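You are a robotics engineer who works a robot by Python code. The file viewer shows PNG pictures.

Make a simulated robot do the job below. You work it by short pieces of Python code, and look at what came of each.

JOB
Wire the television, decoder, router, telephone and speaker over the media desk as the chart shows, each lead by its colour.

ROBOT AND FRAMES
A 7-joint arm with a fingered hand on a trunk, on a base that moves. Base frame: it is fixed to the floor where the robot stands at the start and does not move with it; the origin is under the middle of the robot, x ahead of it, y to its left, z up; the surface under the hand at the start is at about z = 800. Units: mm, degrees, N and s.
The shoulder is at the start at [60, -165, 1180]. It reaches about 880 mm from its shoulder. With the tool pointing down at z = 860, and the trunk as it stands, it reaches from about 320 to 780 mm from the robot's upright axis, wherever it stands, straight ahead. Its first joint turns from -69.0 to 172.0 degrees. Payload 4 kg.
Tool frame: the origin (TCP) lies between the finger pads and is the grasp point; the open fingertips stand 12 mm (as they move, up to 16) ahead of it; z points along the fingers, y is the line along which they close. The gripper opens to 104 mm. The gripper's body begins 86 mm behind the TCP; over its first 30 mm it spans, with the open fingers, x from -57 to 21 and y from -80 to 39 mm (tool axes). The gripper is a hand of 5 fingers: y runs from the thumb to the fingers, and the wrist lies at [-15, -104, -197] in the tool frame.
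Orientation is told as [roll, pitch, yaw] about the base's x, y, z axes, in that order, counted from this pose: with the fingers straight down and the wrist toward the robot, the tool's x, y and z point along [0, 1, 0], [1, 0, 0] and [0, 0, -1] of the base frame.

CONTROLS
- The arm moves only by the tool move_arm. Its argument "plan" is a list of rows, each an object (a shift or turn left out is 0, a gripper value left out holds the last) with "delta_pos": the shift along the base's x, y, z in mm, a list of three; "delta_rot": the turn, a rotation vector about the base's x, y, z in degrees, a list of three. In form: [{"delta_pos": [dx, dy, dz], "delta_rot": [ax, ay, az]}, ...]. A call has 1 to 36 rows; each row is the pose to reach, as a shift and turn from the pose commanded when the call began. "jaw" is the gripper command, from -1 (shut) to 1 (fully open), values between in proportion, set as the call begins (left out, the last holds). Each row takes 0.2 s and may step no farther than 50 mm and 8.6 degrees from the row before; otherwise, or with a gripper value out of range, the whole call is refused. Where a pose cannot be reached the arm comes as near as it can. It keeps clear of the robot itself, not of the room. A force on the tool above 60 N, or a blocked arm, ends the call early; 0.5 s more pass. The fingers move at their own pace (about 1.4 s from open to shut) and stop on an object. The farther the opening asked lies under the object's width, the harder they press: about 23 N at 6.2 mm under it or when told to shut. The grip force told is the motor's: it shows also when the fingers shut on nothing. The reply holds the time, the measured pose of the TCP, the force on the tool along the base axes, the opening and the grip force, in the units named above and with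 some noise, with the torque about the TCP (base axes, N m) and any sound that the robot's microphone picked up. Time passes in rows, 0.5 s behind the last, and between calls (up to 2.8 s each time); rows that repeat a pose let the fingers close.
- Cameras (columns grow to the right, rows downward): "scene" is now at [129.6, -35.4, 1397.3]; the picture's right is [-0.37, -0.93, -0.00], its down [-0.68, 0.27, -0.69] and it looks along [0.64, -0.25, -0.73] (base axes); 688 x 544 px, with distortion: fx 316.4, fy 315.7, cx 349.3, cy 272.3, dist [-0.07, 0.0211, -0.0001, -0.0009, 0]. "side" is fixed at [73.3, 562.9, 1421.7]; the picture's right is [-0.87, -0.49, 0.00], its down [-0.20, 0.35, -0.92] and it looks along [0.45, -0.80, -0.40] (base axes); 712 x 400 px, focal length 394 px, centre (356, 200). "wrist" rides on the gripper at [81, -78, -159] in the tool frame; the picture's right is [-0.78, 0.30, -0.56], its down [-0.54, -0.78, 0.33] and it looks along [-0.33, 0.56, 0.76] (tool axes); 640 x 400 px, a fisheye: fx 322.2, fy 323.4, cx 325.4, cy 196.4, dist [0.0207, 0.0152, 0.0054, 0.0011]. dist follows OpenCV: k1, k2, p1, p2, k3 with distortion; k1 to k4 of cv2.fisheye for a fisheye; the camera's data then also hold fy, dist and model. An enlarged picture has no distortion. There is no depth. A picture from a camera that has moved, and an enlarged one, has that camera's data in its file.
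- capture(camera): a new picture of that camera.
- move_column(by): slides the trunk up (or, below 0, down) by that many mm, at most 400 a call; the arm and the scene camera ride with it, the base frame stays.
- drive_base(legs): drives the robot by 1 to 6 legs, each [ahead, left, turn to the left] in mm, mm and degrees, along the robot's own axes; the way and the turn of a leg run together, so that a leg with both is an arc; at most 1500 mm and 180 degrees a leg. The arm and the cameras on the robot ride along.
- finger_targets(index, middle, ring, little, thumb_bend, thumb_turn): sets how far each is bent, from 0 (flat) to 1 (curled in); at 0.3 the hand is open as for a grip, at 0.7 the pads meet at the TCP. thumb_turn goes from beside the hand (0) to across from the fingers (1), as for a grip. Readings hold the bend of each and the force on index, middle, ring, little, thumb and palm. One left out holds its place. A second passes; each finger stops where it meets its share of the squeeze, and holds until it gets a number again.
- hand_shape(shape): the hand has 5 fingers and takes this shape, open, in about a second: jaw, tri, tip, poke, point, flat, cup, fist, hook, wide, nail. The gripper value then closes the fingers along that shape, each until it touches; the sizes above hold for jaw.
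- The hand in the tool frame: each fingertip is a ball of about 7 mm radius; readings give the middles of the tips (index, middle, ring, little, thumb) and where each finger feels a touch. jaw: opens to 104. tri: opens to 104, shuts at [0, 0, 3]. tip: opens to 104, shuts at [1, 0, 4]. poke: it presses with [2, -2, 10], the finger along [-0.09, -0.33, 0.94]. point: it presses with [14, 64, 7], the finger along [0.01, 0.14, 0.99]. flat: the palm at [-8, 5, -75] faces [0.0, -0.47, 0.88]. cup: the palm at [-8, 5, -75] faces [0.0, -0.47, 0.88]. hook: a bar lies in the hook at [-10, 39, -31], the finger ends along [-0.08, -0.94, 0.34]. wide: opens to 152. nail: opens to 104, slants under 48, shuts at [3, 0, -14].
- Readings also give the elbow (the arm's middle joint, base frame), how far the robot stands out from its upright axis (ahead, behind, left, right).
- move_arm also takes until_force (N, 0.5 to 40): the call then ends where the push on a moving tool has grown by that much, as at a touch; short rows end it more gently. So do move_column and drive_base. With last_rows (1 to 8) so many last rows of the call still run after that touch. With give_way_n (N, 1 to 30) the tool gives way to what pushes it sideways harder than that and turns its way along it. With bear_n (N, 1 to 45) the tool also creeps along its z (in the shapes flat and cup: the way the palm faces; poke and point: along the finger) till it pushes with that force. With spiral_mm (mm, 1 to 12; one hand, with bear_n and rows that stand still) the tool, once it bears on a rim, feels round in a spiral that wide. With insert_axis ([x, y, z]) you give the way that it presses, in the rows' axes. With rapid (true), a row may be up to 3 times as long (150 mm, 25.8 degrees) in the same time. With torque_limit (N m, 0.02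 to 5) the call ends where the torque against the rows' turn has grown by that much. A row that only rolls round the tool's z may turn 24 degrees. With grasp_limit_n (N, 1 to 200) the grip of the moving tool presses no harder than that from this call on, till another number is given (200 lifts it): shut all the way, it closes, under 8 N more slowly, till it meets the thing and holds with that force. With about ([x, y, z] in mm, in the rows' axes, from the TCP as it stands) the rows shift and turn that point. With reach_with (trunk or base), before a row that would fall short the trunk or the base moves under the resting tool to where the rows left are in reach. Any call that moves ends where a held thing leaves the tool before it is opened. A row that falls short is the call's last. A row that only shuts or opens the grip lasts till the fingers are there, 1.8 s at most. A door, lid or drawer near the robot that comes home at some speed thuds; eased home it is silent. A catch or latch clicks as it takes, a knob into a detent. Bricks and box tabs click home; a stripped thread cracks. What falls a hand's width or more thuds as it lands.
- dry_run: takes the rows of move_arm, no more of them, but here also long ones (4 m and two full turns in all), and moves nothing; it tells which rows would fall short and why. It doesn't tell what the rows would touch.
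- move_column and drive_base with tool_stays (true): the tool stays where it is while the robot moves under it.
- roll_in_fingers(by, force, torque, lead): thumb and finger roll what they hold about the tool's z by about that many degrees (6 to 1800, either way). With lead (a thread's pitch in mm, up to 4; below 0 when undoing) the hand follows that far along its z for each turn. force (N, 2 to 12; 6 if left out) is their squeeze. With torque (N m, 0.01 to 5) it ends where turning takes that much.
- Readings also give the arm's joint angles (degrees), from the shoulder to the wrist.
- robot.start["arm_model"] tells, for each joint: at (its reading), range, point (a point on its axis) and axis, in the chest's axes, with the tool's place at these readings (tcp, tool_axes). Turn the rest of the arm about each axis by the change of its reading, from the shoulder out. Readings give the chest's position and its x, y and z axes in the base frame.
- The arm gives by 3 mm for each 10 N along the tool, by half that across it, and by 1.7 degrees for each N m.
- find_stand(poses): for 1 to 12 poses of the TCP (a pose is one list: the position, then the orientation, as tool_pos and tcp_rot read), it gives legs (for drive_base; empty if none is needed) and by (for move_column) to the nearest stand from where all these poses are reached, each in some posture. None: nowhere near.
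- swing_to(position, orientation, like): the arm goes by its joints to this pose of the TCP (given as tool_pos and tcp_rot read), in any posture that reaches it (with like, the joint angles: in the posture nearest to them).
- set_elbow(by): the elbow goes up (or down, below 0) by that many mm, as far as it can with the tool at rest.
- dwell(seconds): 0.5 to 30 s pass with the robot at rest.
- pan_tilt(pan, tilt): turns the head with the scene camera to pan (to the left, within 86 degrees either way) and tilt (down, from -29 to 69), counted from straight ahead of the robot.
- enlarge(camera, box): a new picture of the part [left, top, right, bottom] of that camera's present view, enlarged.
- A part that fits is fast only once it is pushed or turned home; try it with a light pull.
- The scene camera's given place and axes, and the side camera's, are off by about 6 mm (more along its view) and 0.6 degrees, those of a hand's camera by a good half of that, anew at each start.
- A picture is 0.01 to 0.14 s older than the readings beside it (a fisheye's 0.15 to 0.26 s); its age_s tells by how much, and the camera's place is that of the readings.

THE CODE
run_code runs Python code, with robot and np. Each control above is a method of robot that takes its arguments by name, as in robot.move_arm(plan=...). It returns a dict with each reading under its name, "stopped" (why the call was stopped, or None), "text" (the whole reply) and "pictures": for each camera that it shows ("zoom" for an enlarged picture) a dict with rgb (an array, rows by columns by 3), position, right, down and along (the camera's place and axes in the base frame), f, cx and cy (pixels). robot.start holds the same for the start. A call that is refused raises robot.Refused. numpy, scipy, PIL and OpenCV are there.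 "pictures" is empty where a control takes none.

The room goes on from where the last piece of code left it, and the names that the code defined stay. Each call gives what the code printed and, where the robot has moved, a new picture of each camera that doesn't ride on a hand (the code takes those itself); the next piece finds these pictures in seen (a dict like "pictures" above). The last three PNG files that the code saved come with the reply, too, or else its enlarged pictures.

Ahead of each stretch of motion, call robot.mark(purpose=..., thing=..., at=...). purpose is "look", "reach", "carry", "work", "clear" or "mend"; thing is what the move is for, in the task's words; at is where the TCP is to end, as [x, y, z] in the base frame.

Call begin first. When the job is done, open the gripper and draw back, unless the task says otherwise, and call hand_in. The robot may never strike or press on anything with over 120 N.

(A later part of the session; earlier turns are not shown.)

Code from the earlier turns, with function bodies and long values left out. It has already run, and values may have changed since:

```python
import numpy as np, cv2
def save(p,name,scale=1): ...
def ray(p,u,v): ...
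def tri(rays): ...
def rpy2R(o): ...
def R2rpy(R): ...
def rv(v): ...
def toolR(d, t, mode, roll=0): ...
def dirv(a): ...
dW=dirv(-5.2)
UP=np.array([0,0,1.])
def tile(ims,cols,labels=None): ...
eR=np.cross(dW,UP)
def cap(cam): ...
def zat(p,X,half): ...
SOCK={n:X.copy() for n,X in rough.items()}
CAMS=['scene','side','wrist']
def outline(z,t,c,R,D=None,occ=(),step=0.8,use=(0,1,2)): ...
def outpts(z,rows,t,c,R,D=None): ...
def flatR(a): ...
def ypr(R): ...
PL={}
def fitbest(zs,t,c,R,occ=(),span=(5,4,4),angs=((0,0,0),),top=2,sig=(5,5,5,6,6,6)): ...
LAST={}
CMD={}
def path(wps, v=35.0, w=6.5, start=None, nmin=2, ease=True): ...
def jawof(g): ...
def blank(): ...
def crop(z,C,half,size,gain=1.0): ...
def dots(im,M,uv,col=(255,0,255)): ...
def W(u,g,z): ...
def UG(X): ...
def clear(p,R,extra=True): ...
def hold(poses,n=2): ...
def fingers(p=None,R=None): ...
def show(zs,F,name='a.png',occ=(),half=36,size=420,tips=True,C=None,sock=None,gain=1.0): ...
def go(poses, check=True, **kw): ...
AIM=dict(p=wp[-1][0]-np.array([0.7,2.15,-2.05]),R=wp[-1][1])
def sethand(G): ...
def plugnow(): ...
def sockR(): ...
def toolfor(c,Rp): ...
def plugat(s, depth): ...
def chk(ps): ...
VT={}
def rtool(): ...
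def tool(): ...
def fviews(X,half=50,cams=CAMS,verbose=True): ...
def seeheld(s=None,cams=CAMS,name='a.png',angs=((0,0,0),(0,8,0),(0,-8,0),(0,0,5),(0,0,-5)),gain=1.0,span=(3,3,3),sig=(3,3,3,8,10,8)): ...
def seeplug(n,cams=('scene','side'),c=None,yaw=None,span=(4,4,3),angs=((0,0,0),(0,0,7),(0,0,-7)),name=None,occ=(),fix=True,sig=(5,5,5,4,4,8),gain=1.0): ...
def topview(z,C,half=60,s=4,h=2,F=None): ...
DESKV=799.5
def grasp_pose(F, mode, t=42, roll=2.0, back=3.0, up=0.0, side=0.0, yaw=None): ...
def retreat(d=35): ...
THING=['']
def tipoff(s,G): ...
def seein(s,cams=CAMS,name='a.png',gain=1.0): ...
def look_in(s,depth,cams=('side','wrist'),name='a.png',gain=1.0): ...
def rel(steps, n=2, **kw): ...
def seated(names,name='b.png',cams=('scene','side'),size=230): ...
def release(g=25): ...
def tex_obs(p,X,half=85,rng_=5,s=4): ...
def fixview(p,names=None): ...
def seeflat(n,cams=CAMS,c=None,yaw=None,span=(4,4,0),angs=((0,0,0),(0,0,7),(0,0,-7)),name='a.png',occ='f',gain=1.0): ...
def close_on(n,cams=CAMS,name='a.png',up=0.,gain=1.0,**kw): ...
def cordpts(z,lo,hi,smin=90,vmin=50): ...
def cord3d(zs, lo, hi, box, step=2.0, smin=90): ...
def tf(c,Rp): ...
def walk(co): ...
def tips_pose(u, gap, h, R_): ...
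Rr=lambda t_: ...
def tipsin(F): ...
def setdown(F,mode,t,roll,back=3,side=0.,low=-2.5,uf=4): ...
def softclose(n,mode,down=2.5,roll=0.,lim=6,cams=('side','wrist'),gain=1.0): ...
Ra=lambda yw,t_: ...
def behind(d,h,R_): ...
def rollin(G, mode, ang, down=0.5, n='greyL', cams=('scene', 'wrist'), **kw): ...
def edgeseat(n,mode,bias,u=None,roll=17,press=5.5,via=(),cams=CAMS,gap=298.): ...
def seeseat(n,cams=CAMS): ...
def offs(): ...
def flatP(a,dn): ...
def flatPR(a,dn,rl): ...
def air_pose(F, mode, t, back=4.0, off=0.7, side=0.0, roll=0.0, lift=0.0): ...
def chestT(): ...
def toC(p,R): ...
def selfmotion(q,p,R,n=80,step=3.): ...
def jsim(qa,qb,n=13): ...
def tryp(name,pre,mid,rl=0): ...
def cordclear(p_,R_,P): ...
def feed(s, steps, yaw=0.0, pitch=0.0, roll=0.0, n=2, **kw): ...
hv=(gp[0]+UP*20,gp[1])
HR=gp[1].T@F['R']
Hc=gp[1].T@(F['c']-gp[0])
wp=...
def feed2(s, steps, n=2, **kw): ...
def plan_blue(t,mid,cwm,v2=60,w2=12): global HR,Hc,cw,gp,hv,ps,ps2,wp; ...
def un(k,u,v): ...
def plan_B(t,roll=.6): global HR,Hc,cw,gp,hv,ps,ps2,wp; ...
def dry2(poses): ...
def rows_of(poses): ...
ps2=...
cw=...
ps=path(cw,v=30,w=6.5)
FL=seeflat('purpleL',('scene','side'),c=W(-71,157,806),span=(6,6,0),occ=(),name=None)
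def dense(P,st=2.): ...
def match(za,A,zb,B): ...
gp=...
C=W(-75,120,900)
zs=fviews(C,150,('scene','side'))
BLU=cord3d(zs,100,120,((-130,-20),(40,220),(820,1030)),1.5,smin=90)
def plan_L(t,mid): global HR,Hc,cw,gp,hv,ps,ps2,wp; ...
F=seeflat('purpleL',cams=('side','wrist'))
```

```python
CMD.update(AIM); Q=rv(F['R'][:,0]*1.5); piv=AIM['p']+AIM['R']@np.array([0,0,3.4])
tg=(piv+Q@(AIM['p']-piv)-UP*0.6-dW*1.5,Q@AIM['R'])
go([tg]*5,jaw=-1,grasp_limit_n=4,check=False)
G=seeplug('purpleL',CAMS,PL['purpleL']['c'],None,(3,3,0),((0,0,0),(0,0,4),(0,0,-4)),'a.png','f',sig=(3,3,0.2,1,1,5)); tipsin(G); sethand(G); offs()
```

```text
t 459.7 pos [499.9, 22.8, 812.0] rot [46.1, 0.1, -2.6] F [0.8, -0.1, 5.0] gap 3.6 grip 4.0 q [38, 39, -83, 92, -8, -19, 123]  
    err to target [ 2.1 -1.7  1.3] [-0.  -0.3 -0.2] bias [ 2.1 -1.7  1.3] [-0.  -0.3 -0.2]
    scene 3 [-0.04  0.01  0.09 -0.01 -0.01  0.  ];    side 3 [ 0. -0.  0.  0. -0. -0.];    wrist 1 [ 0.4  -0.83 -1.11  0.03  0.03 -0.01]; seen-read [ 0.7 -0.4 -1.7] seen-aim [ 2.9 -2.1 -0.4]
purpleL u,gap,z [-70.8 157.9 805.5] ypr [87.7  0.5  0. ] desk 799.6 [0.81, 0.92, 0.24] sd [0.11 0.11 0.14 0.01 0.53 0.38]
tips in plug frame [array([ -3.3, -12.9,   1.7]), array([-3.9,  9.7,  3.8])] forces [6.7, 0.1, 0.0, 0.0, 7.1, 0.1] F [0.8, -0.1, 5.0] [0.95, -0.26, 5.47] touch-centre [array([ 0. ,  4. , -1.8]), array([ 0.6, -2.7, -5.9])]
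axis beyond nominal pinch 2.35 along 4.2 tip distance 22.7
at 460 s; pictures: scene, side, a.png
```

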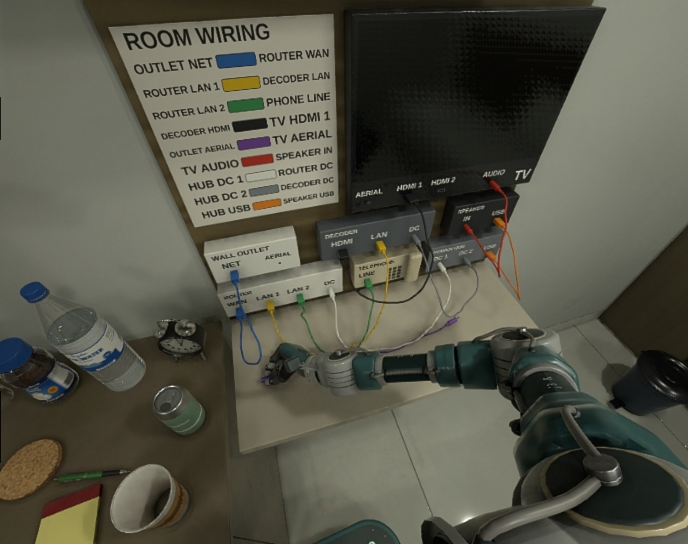

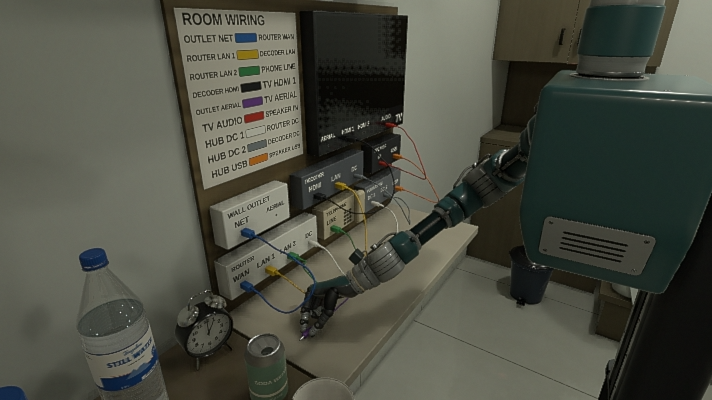

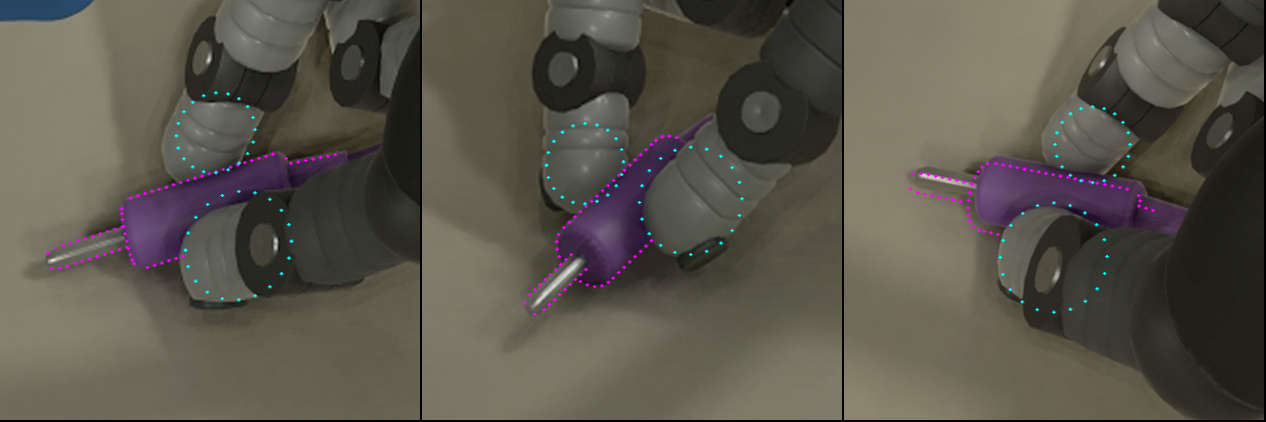

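```python
code='''
def inhand(G,ref=True):
    # plug seen by the hand camera alone; the tool's place follows from the plug as the fixed cameras see it
    VT.clear(); p_,R_=rtool(); z=zat(cap('wrist'),G['c'],50); occ=fingers()
    H=fitbest([z],G['t'],G['c'],G['R'],occ,span=(3,3,2),angs=((0,0,0),),top=3,sig=(1.5,1.5,1.5,1,1.5,1.5))
    d=G['c']-H['c']; v=H['c']-z['position']; v/=np.linalg.norm(v); print('wrist q',H['q'],'tool shift',d.round(2),'along view %.2f'%(d@v))
    d=d-v*(d@v)*0.5
    VT.update(t=LAST['time'],p=p_+d,R=R_); sethand(G); print('seen-aim',(p_+d-AIM['p']).round(1)); tipsin(G); offs(); return z,H
'''
open('lib31.py','w').write(code); exec(code)
G=seeplug('purpleL',('scene','side'),G['c'],None,(2,2,0),((0,0,0),),None,'f',sig=(3,3,0.2,1,1,5))
z,H=inhand(G); show([z],H,'a.png',fingers())
sc=cap('scene'); sd=cap('side'); C=W(-40,290,800)
save(tile([topview(zat(sc,C,70),C,60,5,h=0),topview(zat(sd,C,70),C,60,5,h=0)],2),'b.png')
```

```text
scene 3 [-0.04  0.01  0.09 -0.01 -0.01  0.  ];    side 3 [ 0. -0.  0.  0. -0. -0.]; seen-read [ 0.7 -0.4 -1.7] seen-aim [ 2.9 -2.1 -0.4]
purpleL u,gap,z [-70.9 158.  805.6] ypr [87.9  0.7  0. ] desk 799.6 [0.8, 0.93] sd [0.11 0.11 0.14 0.01 0.55 0.4 ]
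wrist q [0.87] tool shift [ 0.12  1.62 -1.68] along view 1.98
seen-aim [ 1.8 -0.4  0.4]
tips in plug frame [array([ -1.7, -11.8,   2.5]), array([-2.2, 10.8,  4.7])] forces [6.7, 0.1, 0.0, 0.0, 7.1, 0.1] F [0.8, -0.1, 5.0] [0.95, -0.26, 5.47] touch-centre [array([ 0. ,  4. , -1.8]), array([ 0.6, -2.7, -5.9])]
axis beyond nominal pinch 3.16 along 2.5 tip distance 22.7
at 460 s; pictures: a.png, b.png
```

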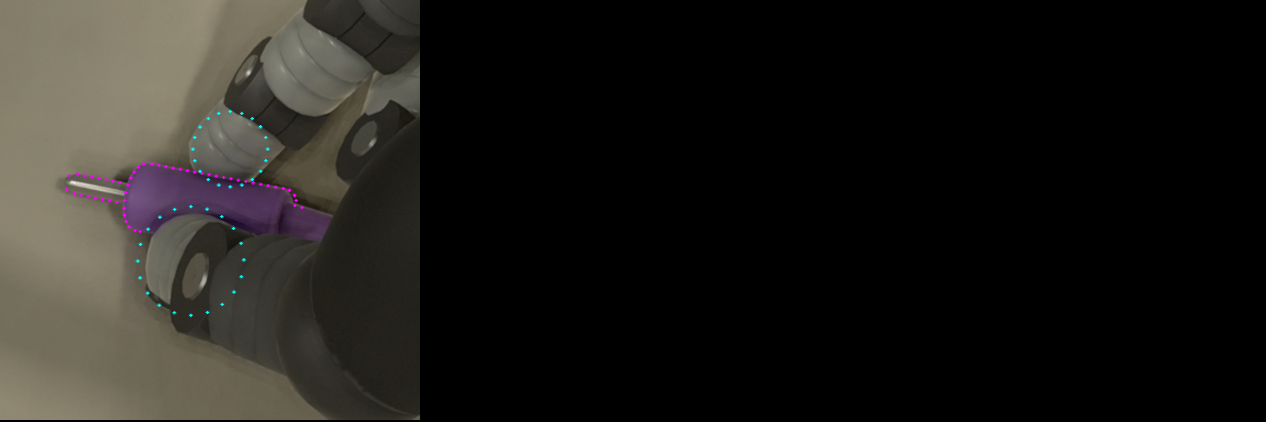

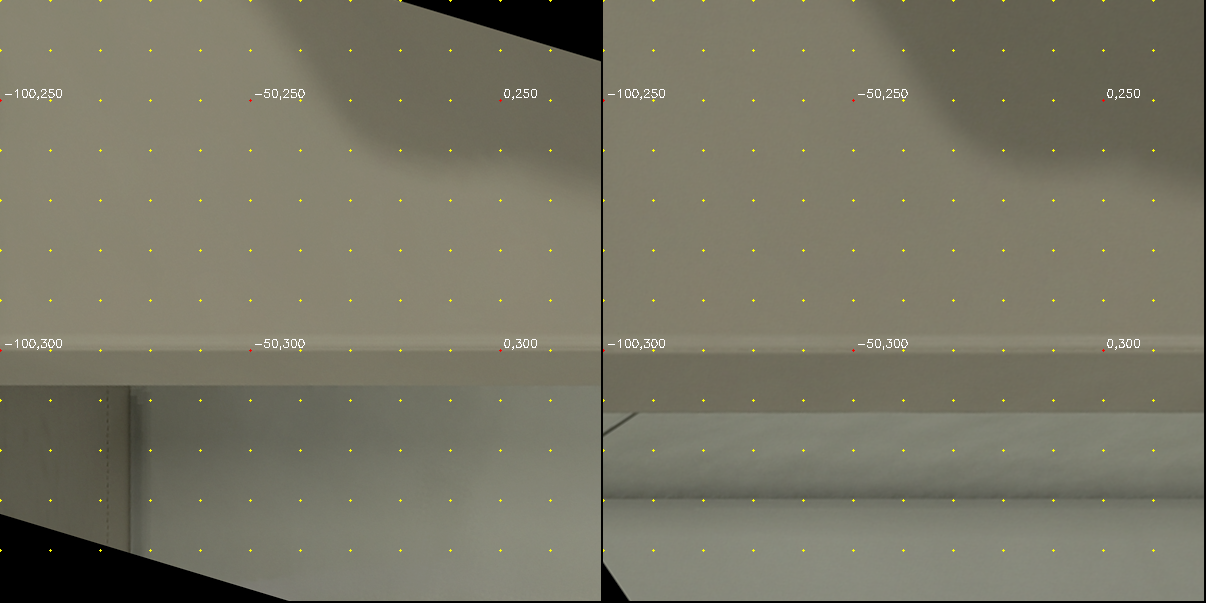

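```python
c_,Rp=plugnow(); z0=DESKV+0.1+5.95
robot.mark(purpose='carry',thing='purple lead, plug to the desk edge to seat the grip',at=toolfor(W(-55,298,z0),flatPR(85.25,0,-7.5))[0].round().tolist())
G=edgeseat('purpleL','A',(1.8,-0.4,-1.2),u=-55,roll=7.5,press=2.2,via=[toolfor(W(-65,200,z0+4),flatR(87))],cams=('scene','side'))
z,H=inhand(G); show(G['zs']+[z],G,'a.png',fingers())
```

```text
t 463.2 pos [357.1, 19.4, 811.3] rot [45.3, -7.5, -5.3] F [-0.7, -0.6, 3.3] gap 0.7 grip 3.6 q [10, 45, -72, 111, -43, -32, 134]  
    err to target [-0.6 -0.6  2. ] [-0.1 -0.1 -0.1] bias [ 1.2 -1.   0.8] [-0.1 -0.1 -0.1]
    scene 3 [-0.04  0.02  0.06 -0.01 -0.01 -0.  ];    side 3 [ 0. -0.  0.  0. -0. -0.]; seen-read [0. 0. 0.] seen-aim [ 1.2 -1.   0.8]
purpleL [-55.4 298.6 805.8] [89.6 -0.4 -7.6] [0.86, 0.93]
tips in plug frame [array([ -3.5, -11.5,   2.1]), array([-3.5, 10.1,  3.5])] forces [6.2, 0.0, 0.1, 0.0, 5.1, 0.0] F [-0.7, -0.6, 3.3] [-0.07, -0.52, 3.42] touch-centre [array([ 0.3,  6.4, -1.1]), array([ 0.6, -5.2, -1.2])]
axis beyond nominal pinch 2.74 along 3.6 tip distance 21.7
wrist q [0.86] tool shift [ 0.57  0.73 -0.71] along view 1.06
seen-aim [ 1.5 -0.4  0.6]
tips in plug frame [array([ -2.9, -11.8,   1.8]), array([-2.9,  9.9,  3.2])] forces [6.2, 0.0, 0.1, 0.0, 5.1, 0.0] F [-0.7, -0.6, 3.3] [-0.07, -0.52, 3.42] touch-centre [array([ 0.3,  6.4, -1.1]), array([ 0.6, -5.2, -1.2])]
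axis beyond nominal pinch 2.44 along 3.0 tip distance 21.7
Traceback (most recent call last):
  File "code265", line 4, in <module>
    z,H=inhand(G); show(G['zs']+[z],G,'a.png',fingers())
                        ~^^^^^^
KeyError: 'zs'
at 463 s; pictures: scene, side, a.png
```

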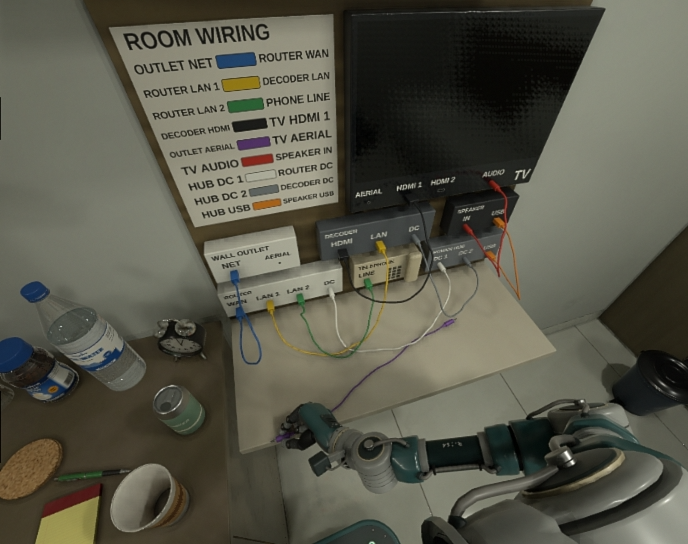

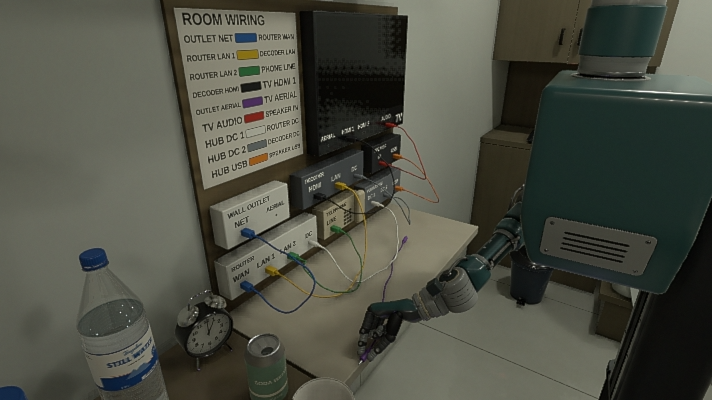

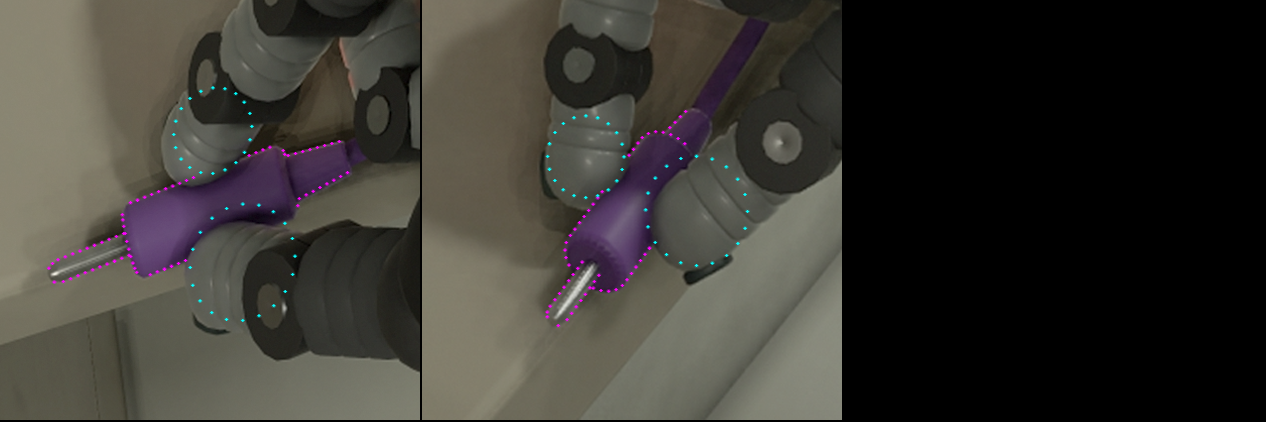

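```python
CMD.update(AIM); go(hold([(AIM['p']-UP*k+dW*0.2*k,AIM['R']) for k in (1.2,2.3)],2),check=False)
G=seeseat('purpleL',('scene','side')); z,H=inhand(G); show([z],H,'b.png',fingers())
```

```text
t 464.1 pos [357.8, 19.2, 809.1] rot [45.6, -7.5, -5.3] F [-0.4, -0.2, 7.9] gap 2.5 grip 3.7 q [9, 45, -72, 111, -44, -32, 134]  
    err to target [ 1.4 -1.1  0.9] [ 0.2 -0.1 -0.1] bias [ 1.4 -1.1  0.9] [ 0.2 -0.1 -0.1]
    scene 3 [-0.02  0.    0.05 -0.   -0.    0.  ];    side 3 [ 0. -0.  0.  0. -0. -0.]; seen-read [0. 0. 0.] seen-aim [ 1.4 -1.1  0.9]
purpleL [-55.4 298.5 805.8] [88.8 -0.  -7.6] [0.92, 0.84]
tips in plug frame [array([ -3.6, -12. ,  -0.1]), array([-2.6, 10.9,  1.8])] forces [7.7, 0.0, 0.0, 0.0, 6.4, 0.1] F [-0.4, -0.2, 7.9] [-0.16, -0.9, 7.67] touch-centre [array([ 0.1,  5.1, -0.3]), array([ 0.4, -5.5, -2.3])]
axis beyond nominal pinch 0.52 along 3.8 tip distance 23.0
wrist q [0.91] tool shift [-0.09  0.51 -0.4 ] along view 0.40
seen-aim [ 1.2 -0.7  0.7]
tips in plug frame [array([ -3.1, -11.7,  -0.4]), array([-2.2, 11.2,  1.6])] forces [7.7, 0.0, 0.0, 0.0, 6.4, 0.1] F [-0.4, -0.2, 7.9] [-0.16, -0.9, 7.67] touch-centre [array([ 0.1,  5.1, -0.3]), array([ 0.4, -5.5, -2.3])]
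axis beyond nominal pinch 0.32 along 3.4 tip distance 23.0
at 464 s; pictures: scene, side, a.png, b.png
```

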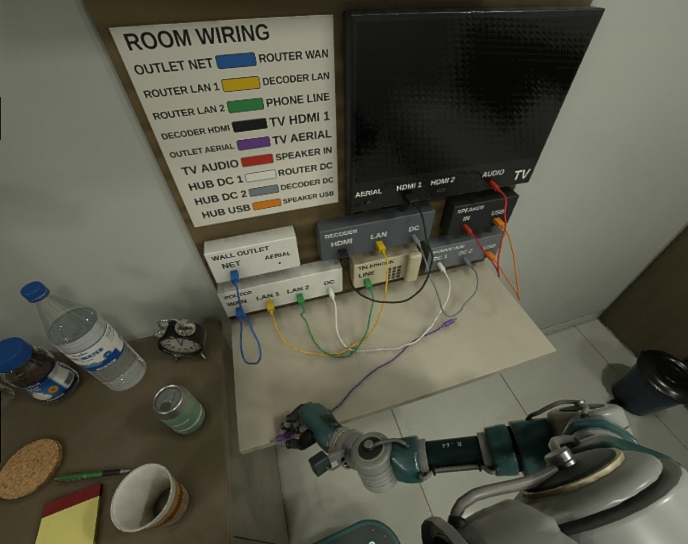

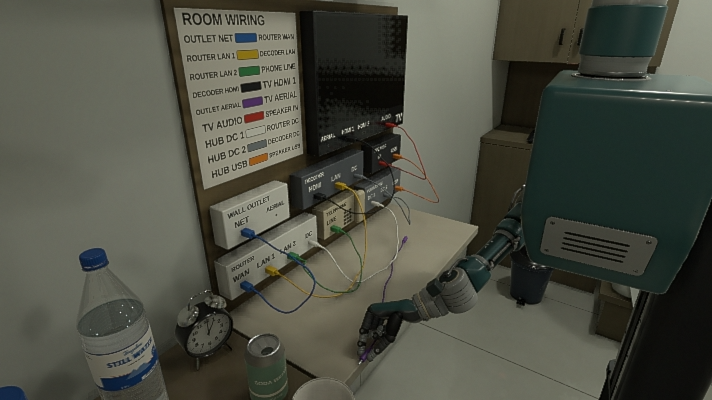

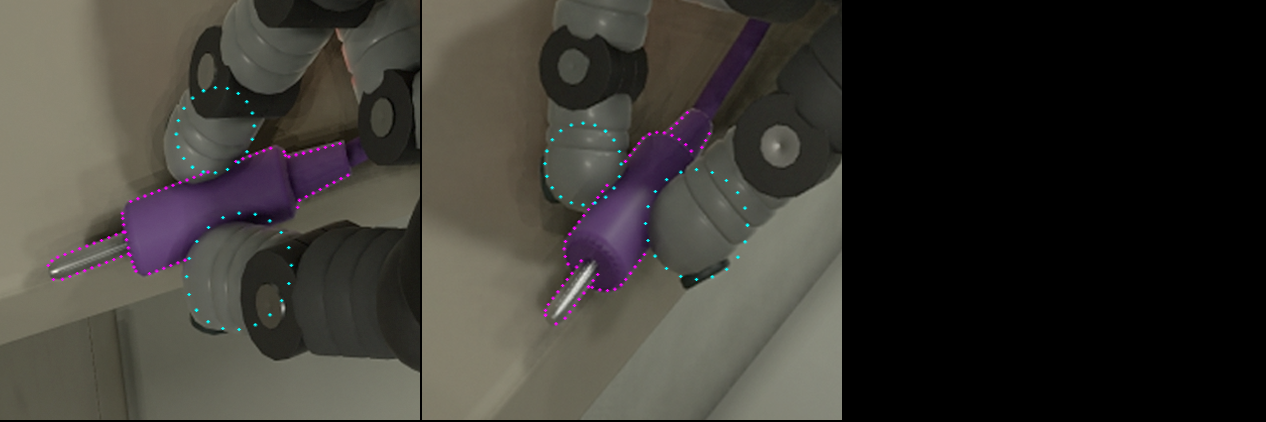

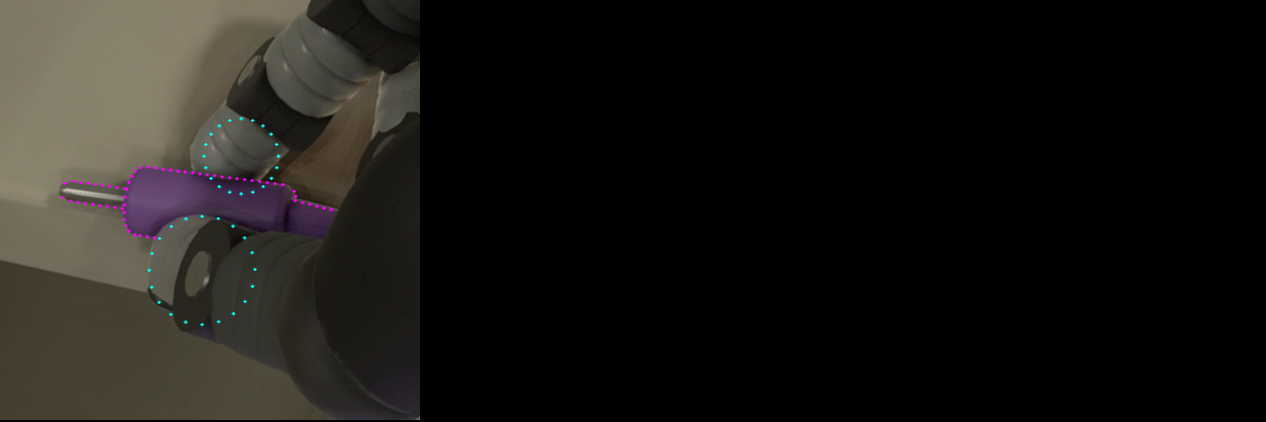

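```python
c_,Rp=plugnow(); CMD.update(p=AIM['p']+np.array([1.3,-0.7,-1.2]),R=AIM['R'])
robot.mark(purpose='carry',thing='purple lead, plug to outlet AERIAL',at=toolfor(plugat('OAER',-9),sockR())[0].round().tolist())
ps=path([toolfor(c_+UP*5+dW*1,Rp),toolfor(W(-45,275,826),flatPR(85,0,-3))],v=14,w=4)
r=go(hold(ps,1),grasp_limit_n=7)
G=seeheld(None,cams=('scene','side'),angs=((0,0,0),(0,7,0),(0,-7,0))); z,H=inhand(G)
```

```text
t 465.6 pos [379.2, 8.2, 827.5] rot [45.4, -3.0, -8.8] F [0.2, -0.4, -0.6] gap 2.5 grip 3.1 q [14, 47, -73, 114, -30, -36, 130]  
    err to target [-0.8  1.  -1.4] [ 0.1 -0.1  0.2] bias [ 0.5  0.3 -2.6] [ 0.1 -0.1  0.2]
    scene 3 [-0.01  0.01  0.05 -0.01 -0.    0.  ];    side 3 [ 0. -0.  0.  0. -0. -0.]; seen-read [0. 0. 0.] seen-aim [ 0.5  0.3 -2.6]
plug [-44.3 276.3 821.1] moved in hand [-1.6  0.6 -3.5] [-0.  -0.  -0.6] q [0.96, 0.98] sd [0.09 0.08 0.18 0.01 0.68 0.31]
wrist q [0.97] tool shift [-0.33  0.53  0.68] along view -0.62
seen-aim [ 0.3  0.9 -2.2]
tips in plug frame [array([ -0.5, -10.8,   3.9]), array([-0.9, 10.7,  5.1])] forces [4.1, 0.0, 0.0, 0.0, 3.9, 0.0] F [0.2, -0.4, -0.6] [-0.16, -0.9, 7.67] touch-centre [array([ 0.3,  4.3, -0.3]), array([-0.8, -5.6, -3.3])]
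axis beyond nominal pinch 4.20 along 1.2 tip distance 21.6
at 466 s; pictures: scene, side, a.png
```

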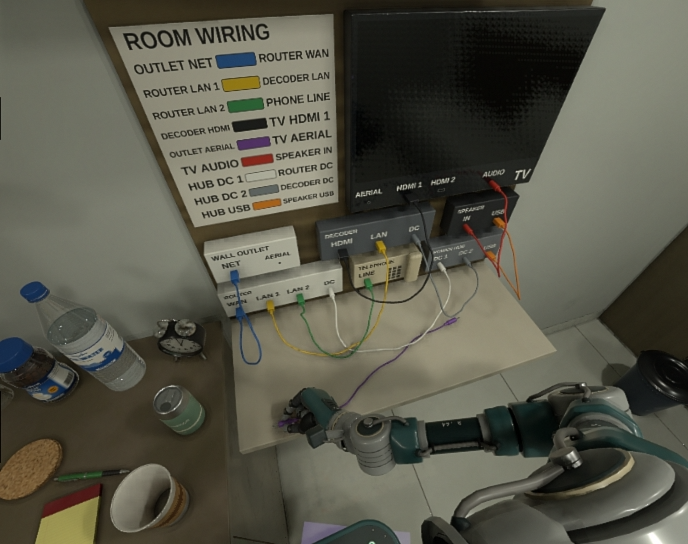

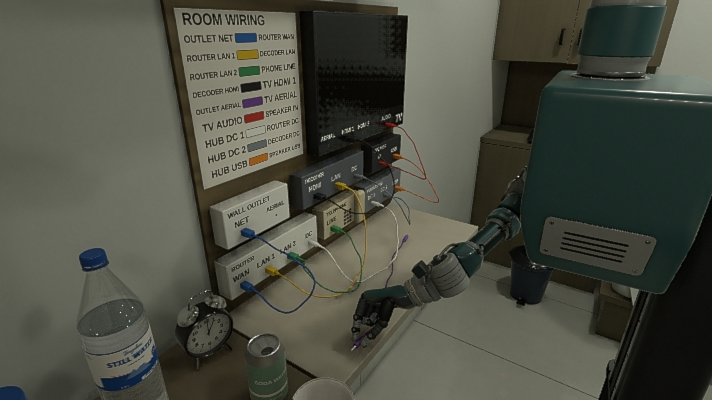

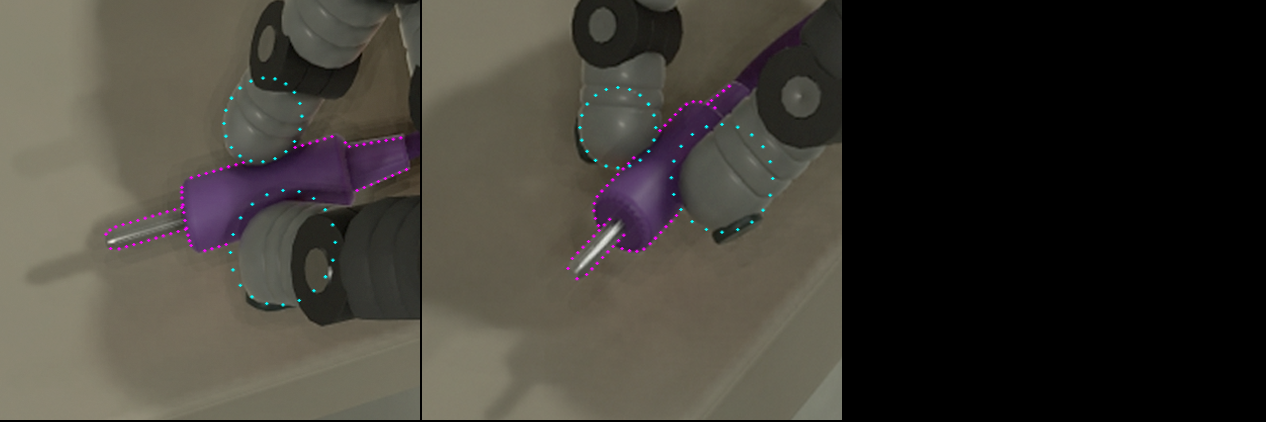

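```python
c_,Rp=plugnow(); CMD.update(p=AIM['p']+np.array([1.2,0,-1.8]),R=AIM['R'])
Rt=flatPR(85.25,0,ypr(Rp)[2]-2.5); e=toolfor(W(-42,295.5,z0),Rt)
robot.mark(purpose='mend',thing='purple lead, plug: grip anew at the desk edge',at=e[0].round().tolist())
ps=path([toolfor(W(-42,294,z0+4),Rt),e],v=9,w=4)
r=go(hold(ps,1))
G=seeseat('purpleL',('scene','side')); z,H=inhand(G); print(R2rpy(tool()[1]))
```

```text
t 466.9 pos [358.7, 7.2, 814.1] rot [45.3, -5.1, -8.4] F [-0.4, 0.3, 0.3] gap 2.5 grip 3.0 q [10, 46, -72, 113, -40, -35, 134]  
    err to target [-0.8 -0.9  1.6] [-0.   0.4 -0.2] bias [ 0.4 -0.9 -0.2] [-0.   0.4 -0.2]
    scene 3 [-0.02  0.01  0.04 -0.01 -0.   -0.  ];    side 3 [ 0.  0. -0.  0. -0. -0.]; seen-read [0. 0. 0.] seen-aim [ 0.4 -0.9 -0.2]
purpleL [-43.7 295.  807. ] [86.5 -0.5 -5.2] [0.83, 0.94]
tips in plug frame [array([-3.6, -9.6,  4.1]), array([-3.3, 12. ,  5.4])] forces [4.1, 0.0, 0.0, 0.0, 3.8, 0.0] F [-0.4, 0.3, 0.3] [-0.16, -0.9, 7.67] touch-centre [array([-0.6,  4.2, -1.1]), array([-1.1, -6.5, -3.3])]
axis beyond nominal pinch 4.44 along 4.0 tip distance 21.6
wrist q [0.96] tool shift [-0.74 -0.15  1.53] along view -1.68
seen-aim [ 0.1 -0.9  0.7]
tips in plug frame [array([-3.5, -9.3,  5. ]), array([-3.3, 12.2,  6.2])] forces [4.1, 0.0, 0.0, 0.0, 3.8, 0.0] F [-0.4, 0.3, 0.3] [-0.16, -0.9, 7.67] touch-centre [array([-0.6,  4.2, -1.1]), array([-1.1, -6.5, -3.3])]
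axis beyond nominal pinch 5.29 along 4.0 tip distance 21.6
[45.3 -5.1 -8.4]
at 467 s; pictures: scene, side, a.png
```

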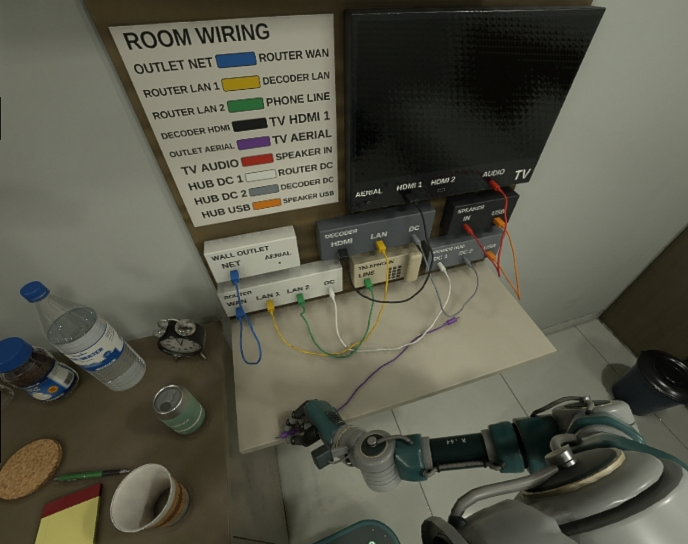

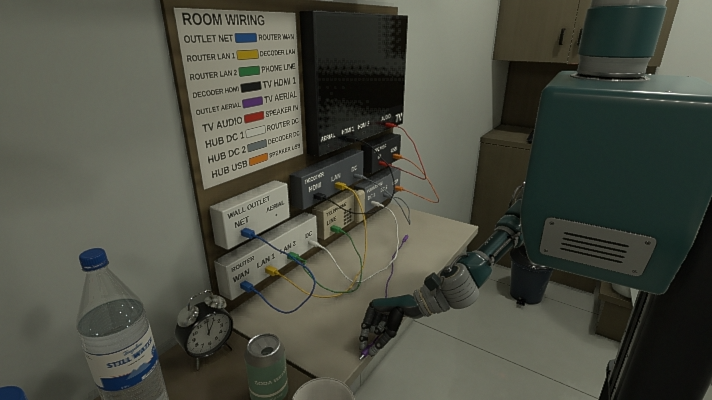

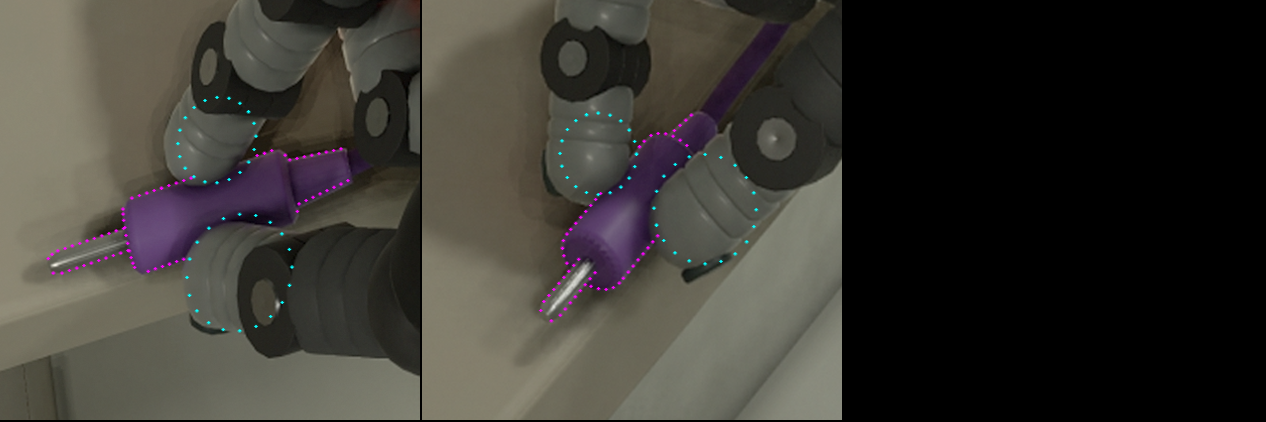

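```python
ref=PL['purpleL']; print(UG(ref['c']).round(1),len(ref['zs']))
zn=fviews(G['c'],50,('scene','side'))
Gn=fitbest(zn,'jack',G['c'],G['R'],fingers(),span=(1,1,1),top=2,sig=(3,3,3,2,3,4)); print(UG(Gn['c']).round(2),ypr(Gn['R']).round(1),Gn['q'])
ims=[];MM={}
for nm,zs_,c_ in (('ref',ref['zs'],ref['c']),('now',zn,Gn['c'])):
    for k,z in enumerate(zs_[:2]):
        im,M=crop(z,c_+eR*10+UP*12,32,640,1.2); MM[nm,k]=(z,M); ims.append(im)
save(tile(ims[:2],2),'a.png'); save(tile(ims[2:],2),'b.png'); print(LAST['fingertips'])
```

```text
[-70.9 158.  805.6] 2
    scene 3 [-0.02  0.01  0.04 -0.01 -0.   -0.  ];    side 3 [ 0. -0. -0.  0. -0. -0.]; seen-read [-0.3  0.   0.8] seen-aim [ 0.1 -0.9  0.7]
[-43.79 294.86 806.86] [86.8 -0.1 -5.2] [0.78, 0.9]
[[0.9, 8.4, 4.9], [-9.1, -2.7, -53.7], [-25.0, -6.6, -61.5], [-35.7, -6.7, -68.3], [0.6, -13.1, 2.9]]
at 467 s; pictures: a.png, b.png
```

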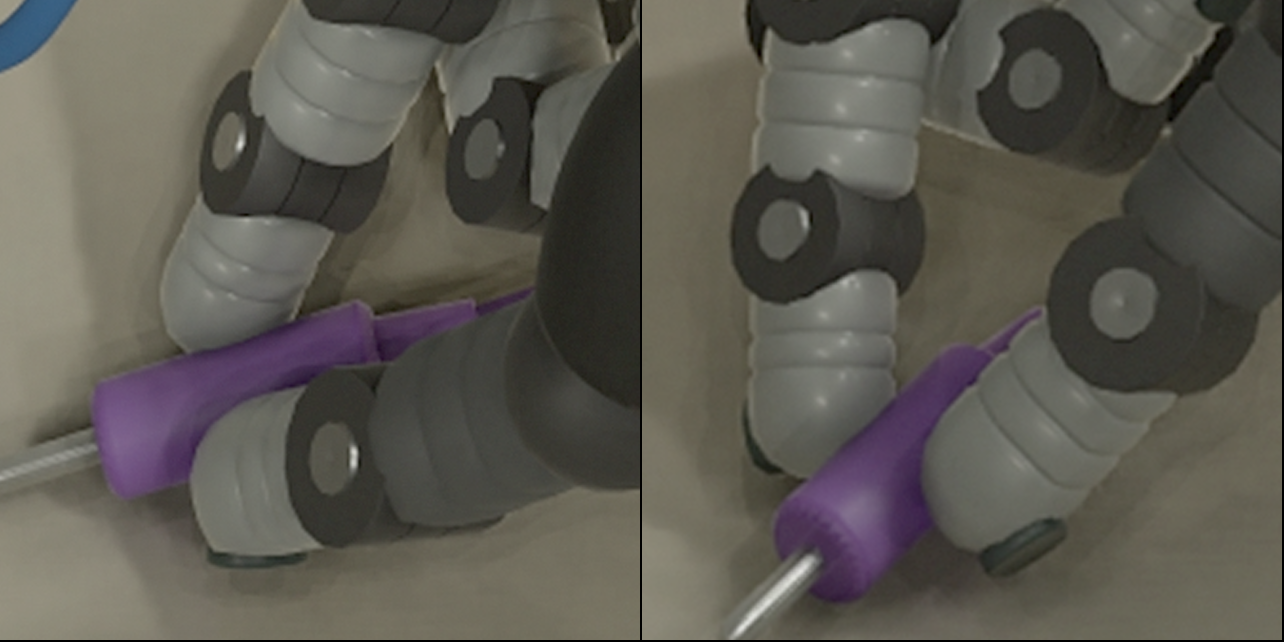

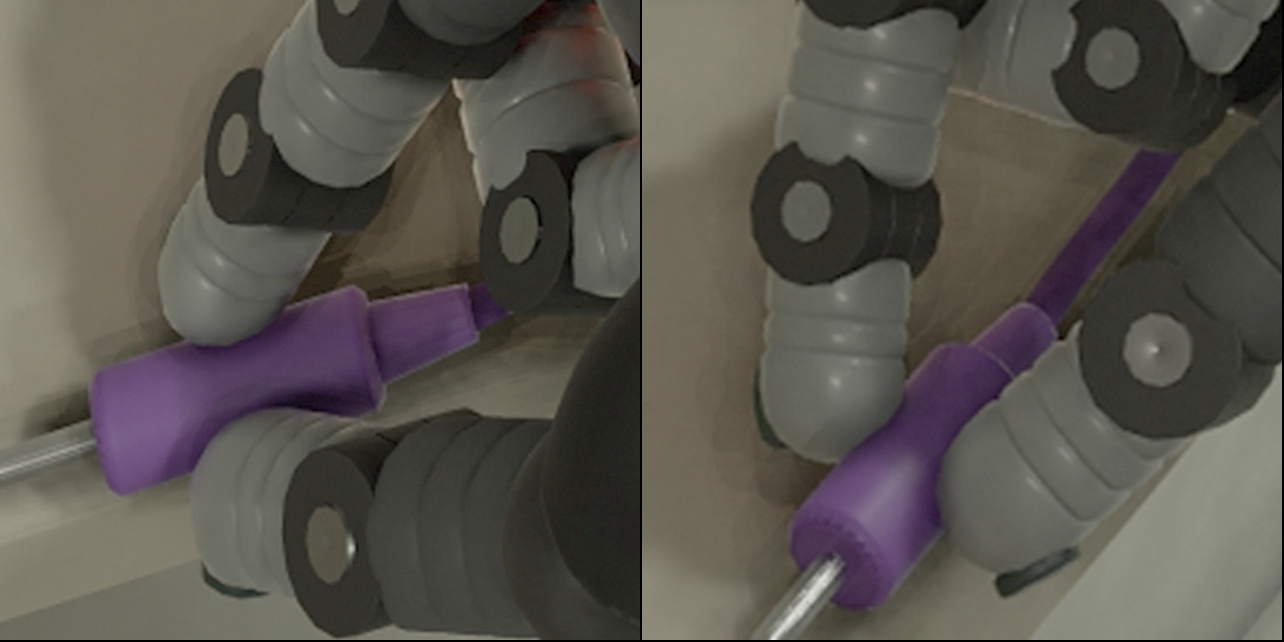

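```python
def t2(nm,a,b):
    o=[]
    for k,p in enumerate((a,(b[0]-642,b[1]))):
        z,M=MM[nm,k]; o.append(ray(z,(p[0]-M[0,2])/M[0,0],(p[1]-M[1,2])/M[1,1]))
    return tri(o)
PTS={'ref':dict(idisc=((230,146),(785,228)),tdisc=((333,458),(1122,303)),iball=((228,292),(821,405)),tball=((272,478),(1002,470))),
     'now':dict(idisc=((233,146),(806,210)),tdisc=((328,544),(1157,349)),iball=((224,280),(832,390)),tball=((272,497),(1020,492)))}
Rs={'ref':rpy2R([46.1,0.1,-2.6]),'now':rtool()[1]}; TR={}
for nm,Fq in (('ref',ref),('now',Gn)):
    Rf=flatR(ypr(Fq['R'])[0])
    for k,(a,b) in PTS[nm].items():
        X,e=t2(nm,a,b); TR[nm,k]=Rs[nm].T@(X-Fq['c']); print(nm,k,'plug frame (level)',(Rf.T@(X-Fq['c'])).round(1),'tool axes',TR[nm,k].round(1),'e',round(e[0],2))
    i_,t_=TR[nm,'iball'],TR[nm,'tball']; ax=Rs[nm].T@Fq['R'][:,0]; n=np.cross(ax,i_-t_); n/=np.linalg.norm(n); n*=np.sign(-n[2]); print('   line of ball centres above axis %.2f'%(i_@n))
blank()
```

```text
ref idisc plug frame (level) [ -5.1 -17.5  18.9] tool axes [ 10.2  17.5 -16.7] e 0.17
ref tdisc plug frame (level) [-9.9 21.  23.7] tool axes [ 10.  -21.  -23.6] e 0.02
ref iball plug frame (level) [ -0.8 -10.6   2.9] tool axes [ 1.6 10.6 -2.5] e 0.12
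ref tball plug frame (level) [-2.  11.2  4.1] tool axes [  1.5 -11.2  -4.3] e 0.0
   line of ball centres above axis 3.48
now idisc plug frame (level) [ -5.6 -15.3  21.7] tool axes [ 11.5  17.6 -17.2] e 0.06
now tdisc plug frame (level) [-7.6 23.8 22.3] tool axes [ 10.4 -20.9 -24. ] e 0.02
now iball plug frame (level) [-1.  -9.   5.1] tool axes [ 2.9  9.5 -3.1] e 0.28
now tball plug frame (level) [-1.7 12.   2.7] tool axes [  0.7 -11.5  -4.6] e 0.12
   line of ball centres above axis 4.02
at 467 s; pictures: z.png
```

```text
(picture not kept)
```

```python
CMD.update(AIM); p_,R_=tool(); piv=AIM['p']+(Gn['c']-p_)*np.array([0,0,0])+R_@np.array([0.3,-2,3.9])-UP*4
Q=rv(Gn['R'][:,0]*-3.4); tg=(piv+Q@(AIM['p']-piv)-dW*1.6-UP*1.3,Q@AIM['R'])
go([tg]*2,check=False)
go([(AIM['p'],AIM['R']),(AIM['p']-UP*1.2,AIM['R'])]+[(AIM['p']-UP*2.3,AIM['R'])]*2,jaw=jawof(17),check=False)
print(LAST['finger forces'],LAST['fingertips'][0],LAST['fingertips'][4])
code='''
def knuck(G,name='b.png',cams=('scene','side')):
    zn=fviews(G['c'],50,cams,False); G=fitbest(zn,'jack',G['c'],G['R'],fingers(),span=(2,2,2),angs=((0,0,0),(0,0,5),(0,0,-5)),top=3,sig=(3,3,3,2,4,5)); G['zs']=zn
    print('plug',UG(G['c']).round(2),ypr(G['R']).round(1),G['q']); ims=[]
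    for k,z in enumerate(zn[:2]):
        im,M=crop(z,G['c']-G['R'][:,0]*10+UP*12,32,640,1.2); MM['now',k]=(z,M)
        rows=outline(z,'jack',G['c'],G['R'],None,fingers(),step=1.5); dots(im,M,outpts(z,rows,'jack',G['c'],G['R'])[0]); ims.append(im)
    save(tile(ims,2),name); return G
'''
open('lib32.py','w').write(code); exec(code)
G=dict(Gn); G['c']=Gn['c']-dW*1.6-UP*1.3; G=knuck(G); tipsin(G)
```

```text
t 467.7 pos [357.4, 9.0, 812.9] rot [45.4, -8.9, -8.2] F [-1.6, 0.0, 1.3] gap 2.4 grip 3.7 q [6, 45, -70, 112, -48, -34, 136]  
    err to target [ 1.1  0.7 -0.2] [-0.3  0.  -0. ] bias [ 1.1  0.7 -0.2] [-0.3  0.  -0. ]
t 469.8 pos [356.9, 7.7, 809.5] rot [45.4, -8.9, -8.2] F [0.0, 0.3, 0.8] gap 19.9 grip 0.0 q [6, 45, -70, 111, -48, -34, 137]  
    err to target [ 0.6 -0.6 -1.3] [-0.3  0.  -0. ] bias [ 0.6 -0.6 -1.3] [-0.3  0.  -0. ]
[0.1, 0.0, 0.1, 0.1, 0.1, 0.0] [-0.4, 15.9, 4.3] [0.1, -17.4, 3.3]
plug [-44.29 296.29 805.91] [91.3 -0.1 -5.2] [0.86, 0.91]
tips in plug frame [array([ -7. , -15.7,   1.4]), array([-1.9, 17.2,  0.2])] forces [0.1, 0.0, 0.1, 0.1, 0.1, 0.0] F [0.0, 0.3, 0.8] [-0.16, -0.9, 7.67] touch-centre [array([ 2.8, 11.9, -1.2]), array([ -0.8, -10.6,  -1. ])]
at 470 s; pictures: scene, side, b.png
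```

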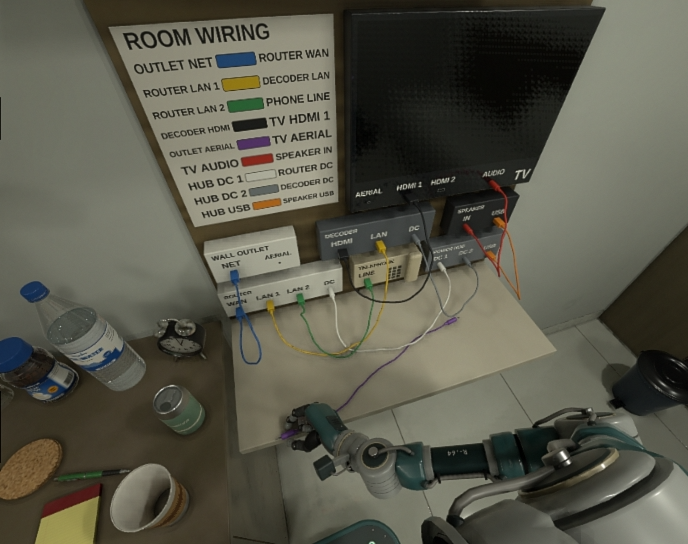

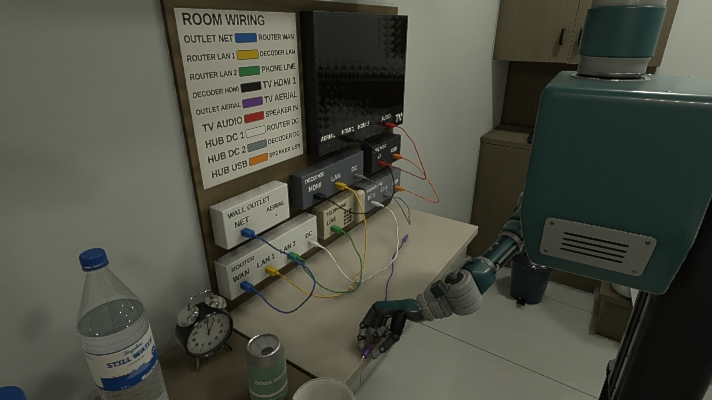

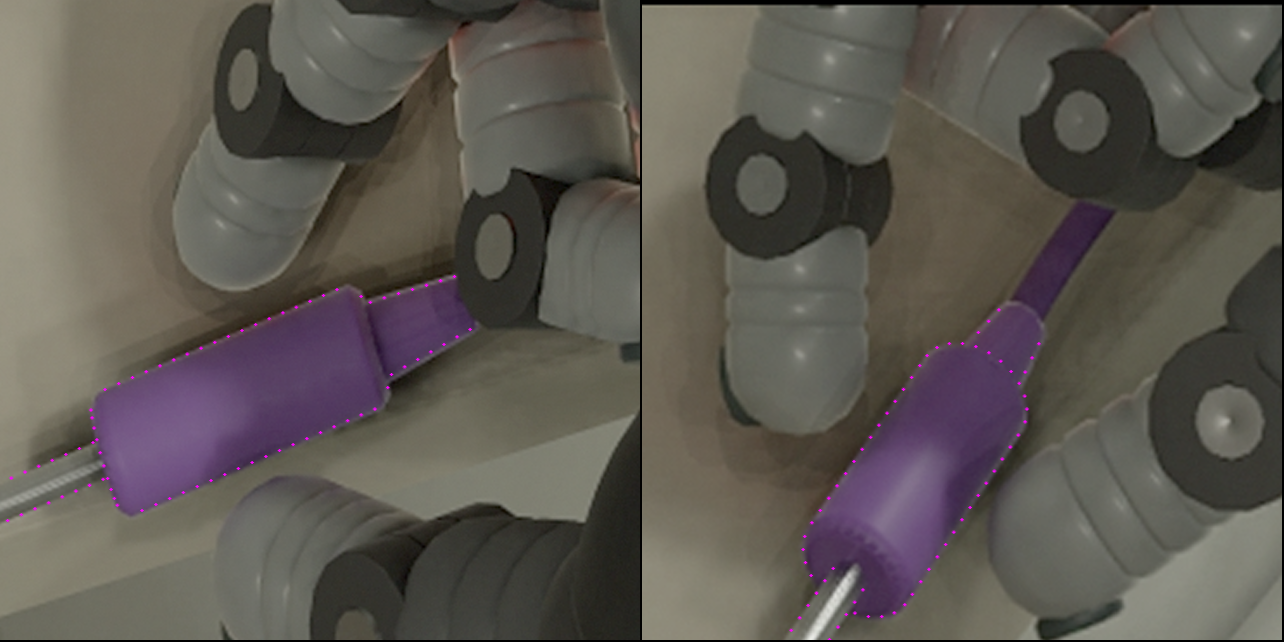

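```python
def balls(G,ia,ib,ta,tb):
    Rf=flatR(ypr(G['R'])[0])@rv([0,-ypr(G['R'])[1],0]); i_,e1=t2('now',ia,ib); t_,e2=t2('now',ta,tb); i_=Rf.T@(i_-G['c']); t_=Rf.T@(t_-G['c'])
    d=(t_-i_)[1:]; n=np.array([-d[1],d[0]])/np.linalg.norm(d); n*=np.sign(n[1]); print('index',i_.round(1),'thumb',t_.round(1),'e',round(e1[0],2),round(e2[0],2),'line above axis %.2f'%(i_[1:]@n))
balls(G,(240,222),(797,362),(295,557),(1072,530)); blank()
```

```text
index [ -4.6 -15.3   3.9] thumb [-1.3 16.5 -0.1] e 0.38 0.24 line above axis 1.97
at 470 s; pictures: z.png
```

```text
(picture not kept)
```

```python
CMD.update(AIM); piv=AIM['p']+AIM['R']@np.array([0,-0.7,3.8]); Q=rv(UP*5.5); tg=(piv+Q@(AIM['p']-piv)-UP*0.1,Q@AIM['R'])
go([tg]*5,jaw=-1,grasp_limit_n=7,check=False); print(LAST['finger forces'],LAST['fingertips'][0],LAST['fingertips'][4])
G=knuck(G); tipsin(G)
```

```text
t 471.3 pos [357.2, 7.5, 809.4] rot [45.6, -9.0, -2.9] F [-0.1, -0.4, 0.5] gap 9.2 grip 6.5 q [9, 47, -71, 110, -47, -28, 136]  
    err to target [ 0.7 -0.8 -1.3] [-0.1 -0.1 -0.2] bias [ 0.7 -0.8 -1.3] [-0.1 -0.1 -0.2]
[5.5, 0.0, 0.0, 0.0, 5.2, 0.0] [0.7, 9.5, 4.1] [0.0, -11.6, 1.9]
plug [-44.73 296.64 805.94] [93.7 -0.2 -5.2] [0.91, 0.96]
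tips in plug frame [array([-5.4, -9.6,  1.7]), array([-5. , 11.6,  1.4])] forces [5.5, 0.0, 0.0, 0.0, 5.2, 0.0] F [-0.1, -0.4, 0.5] [-0.37, 0.21, 0.19] touch-centre [array([ 0.2,  3.9, -0.7]), array([-0.4, -5.7, -1.5])]
at 471 s; pictures: scene, side, b.png
```

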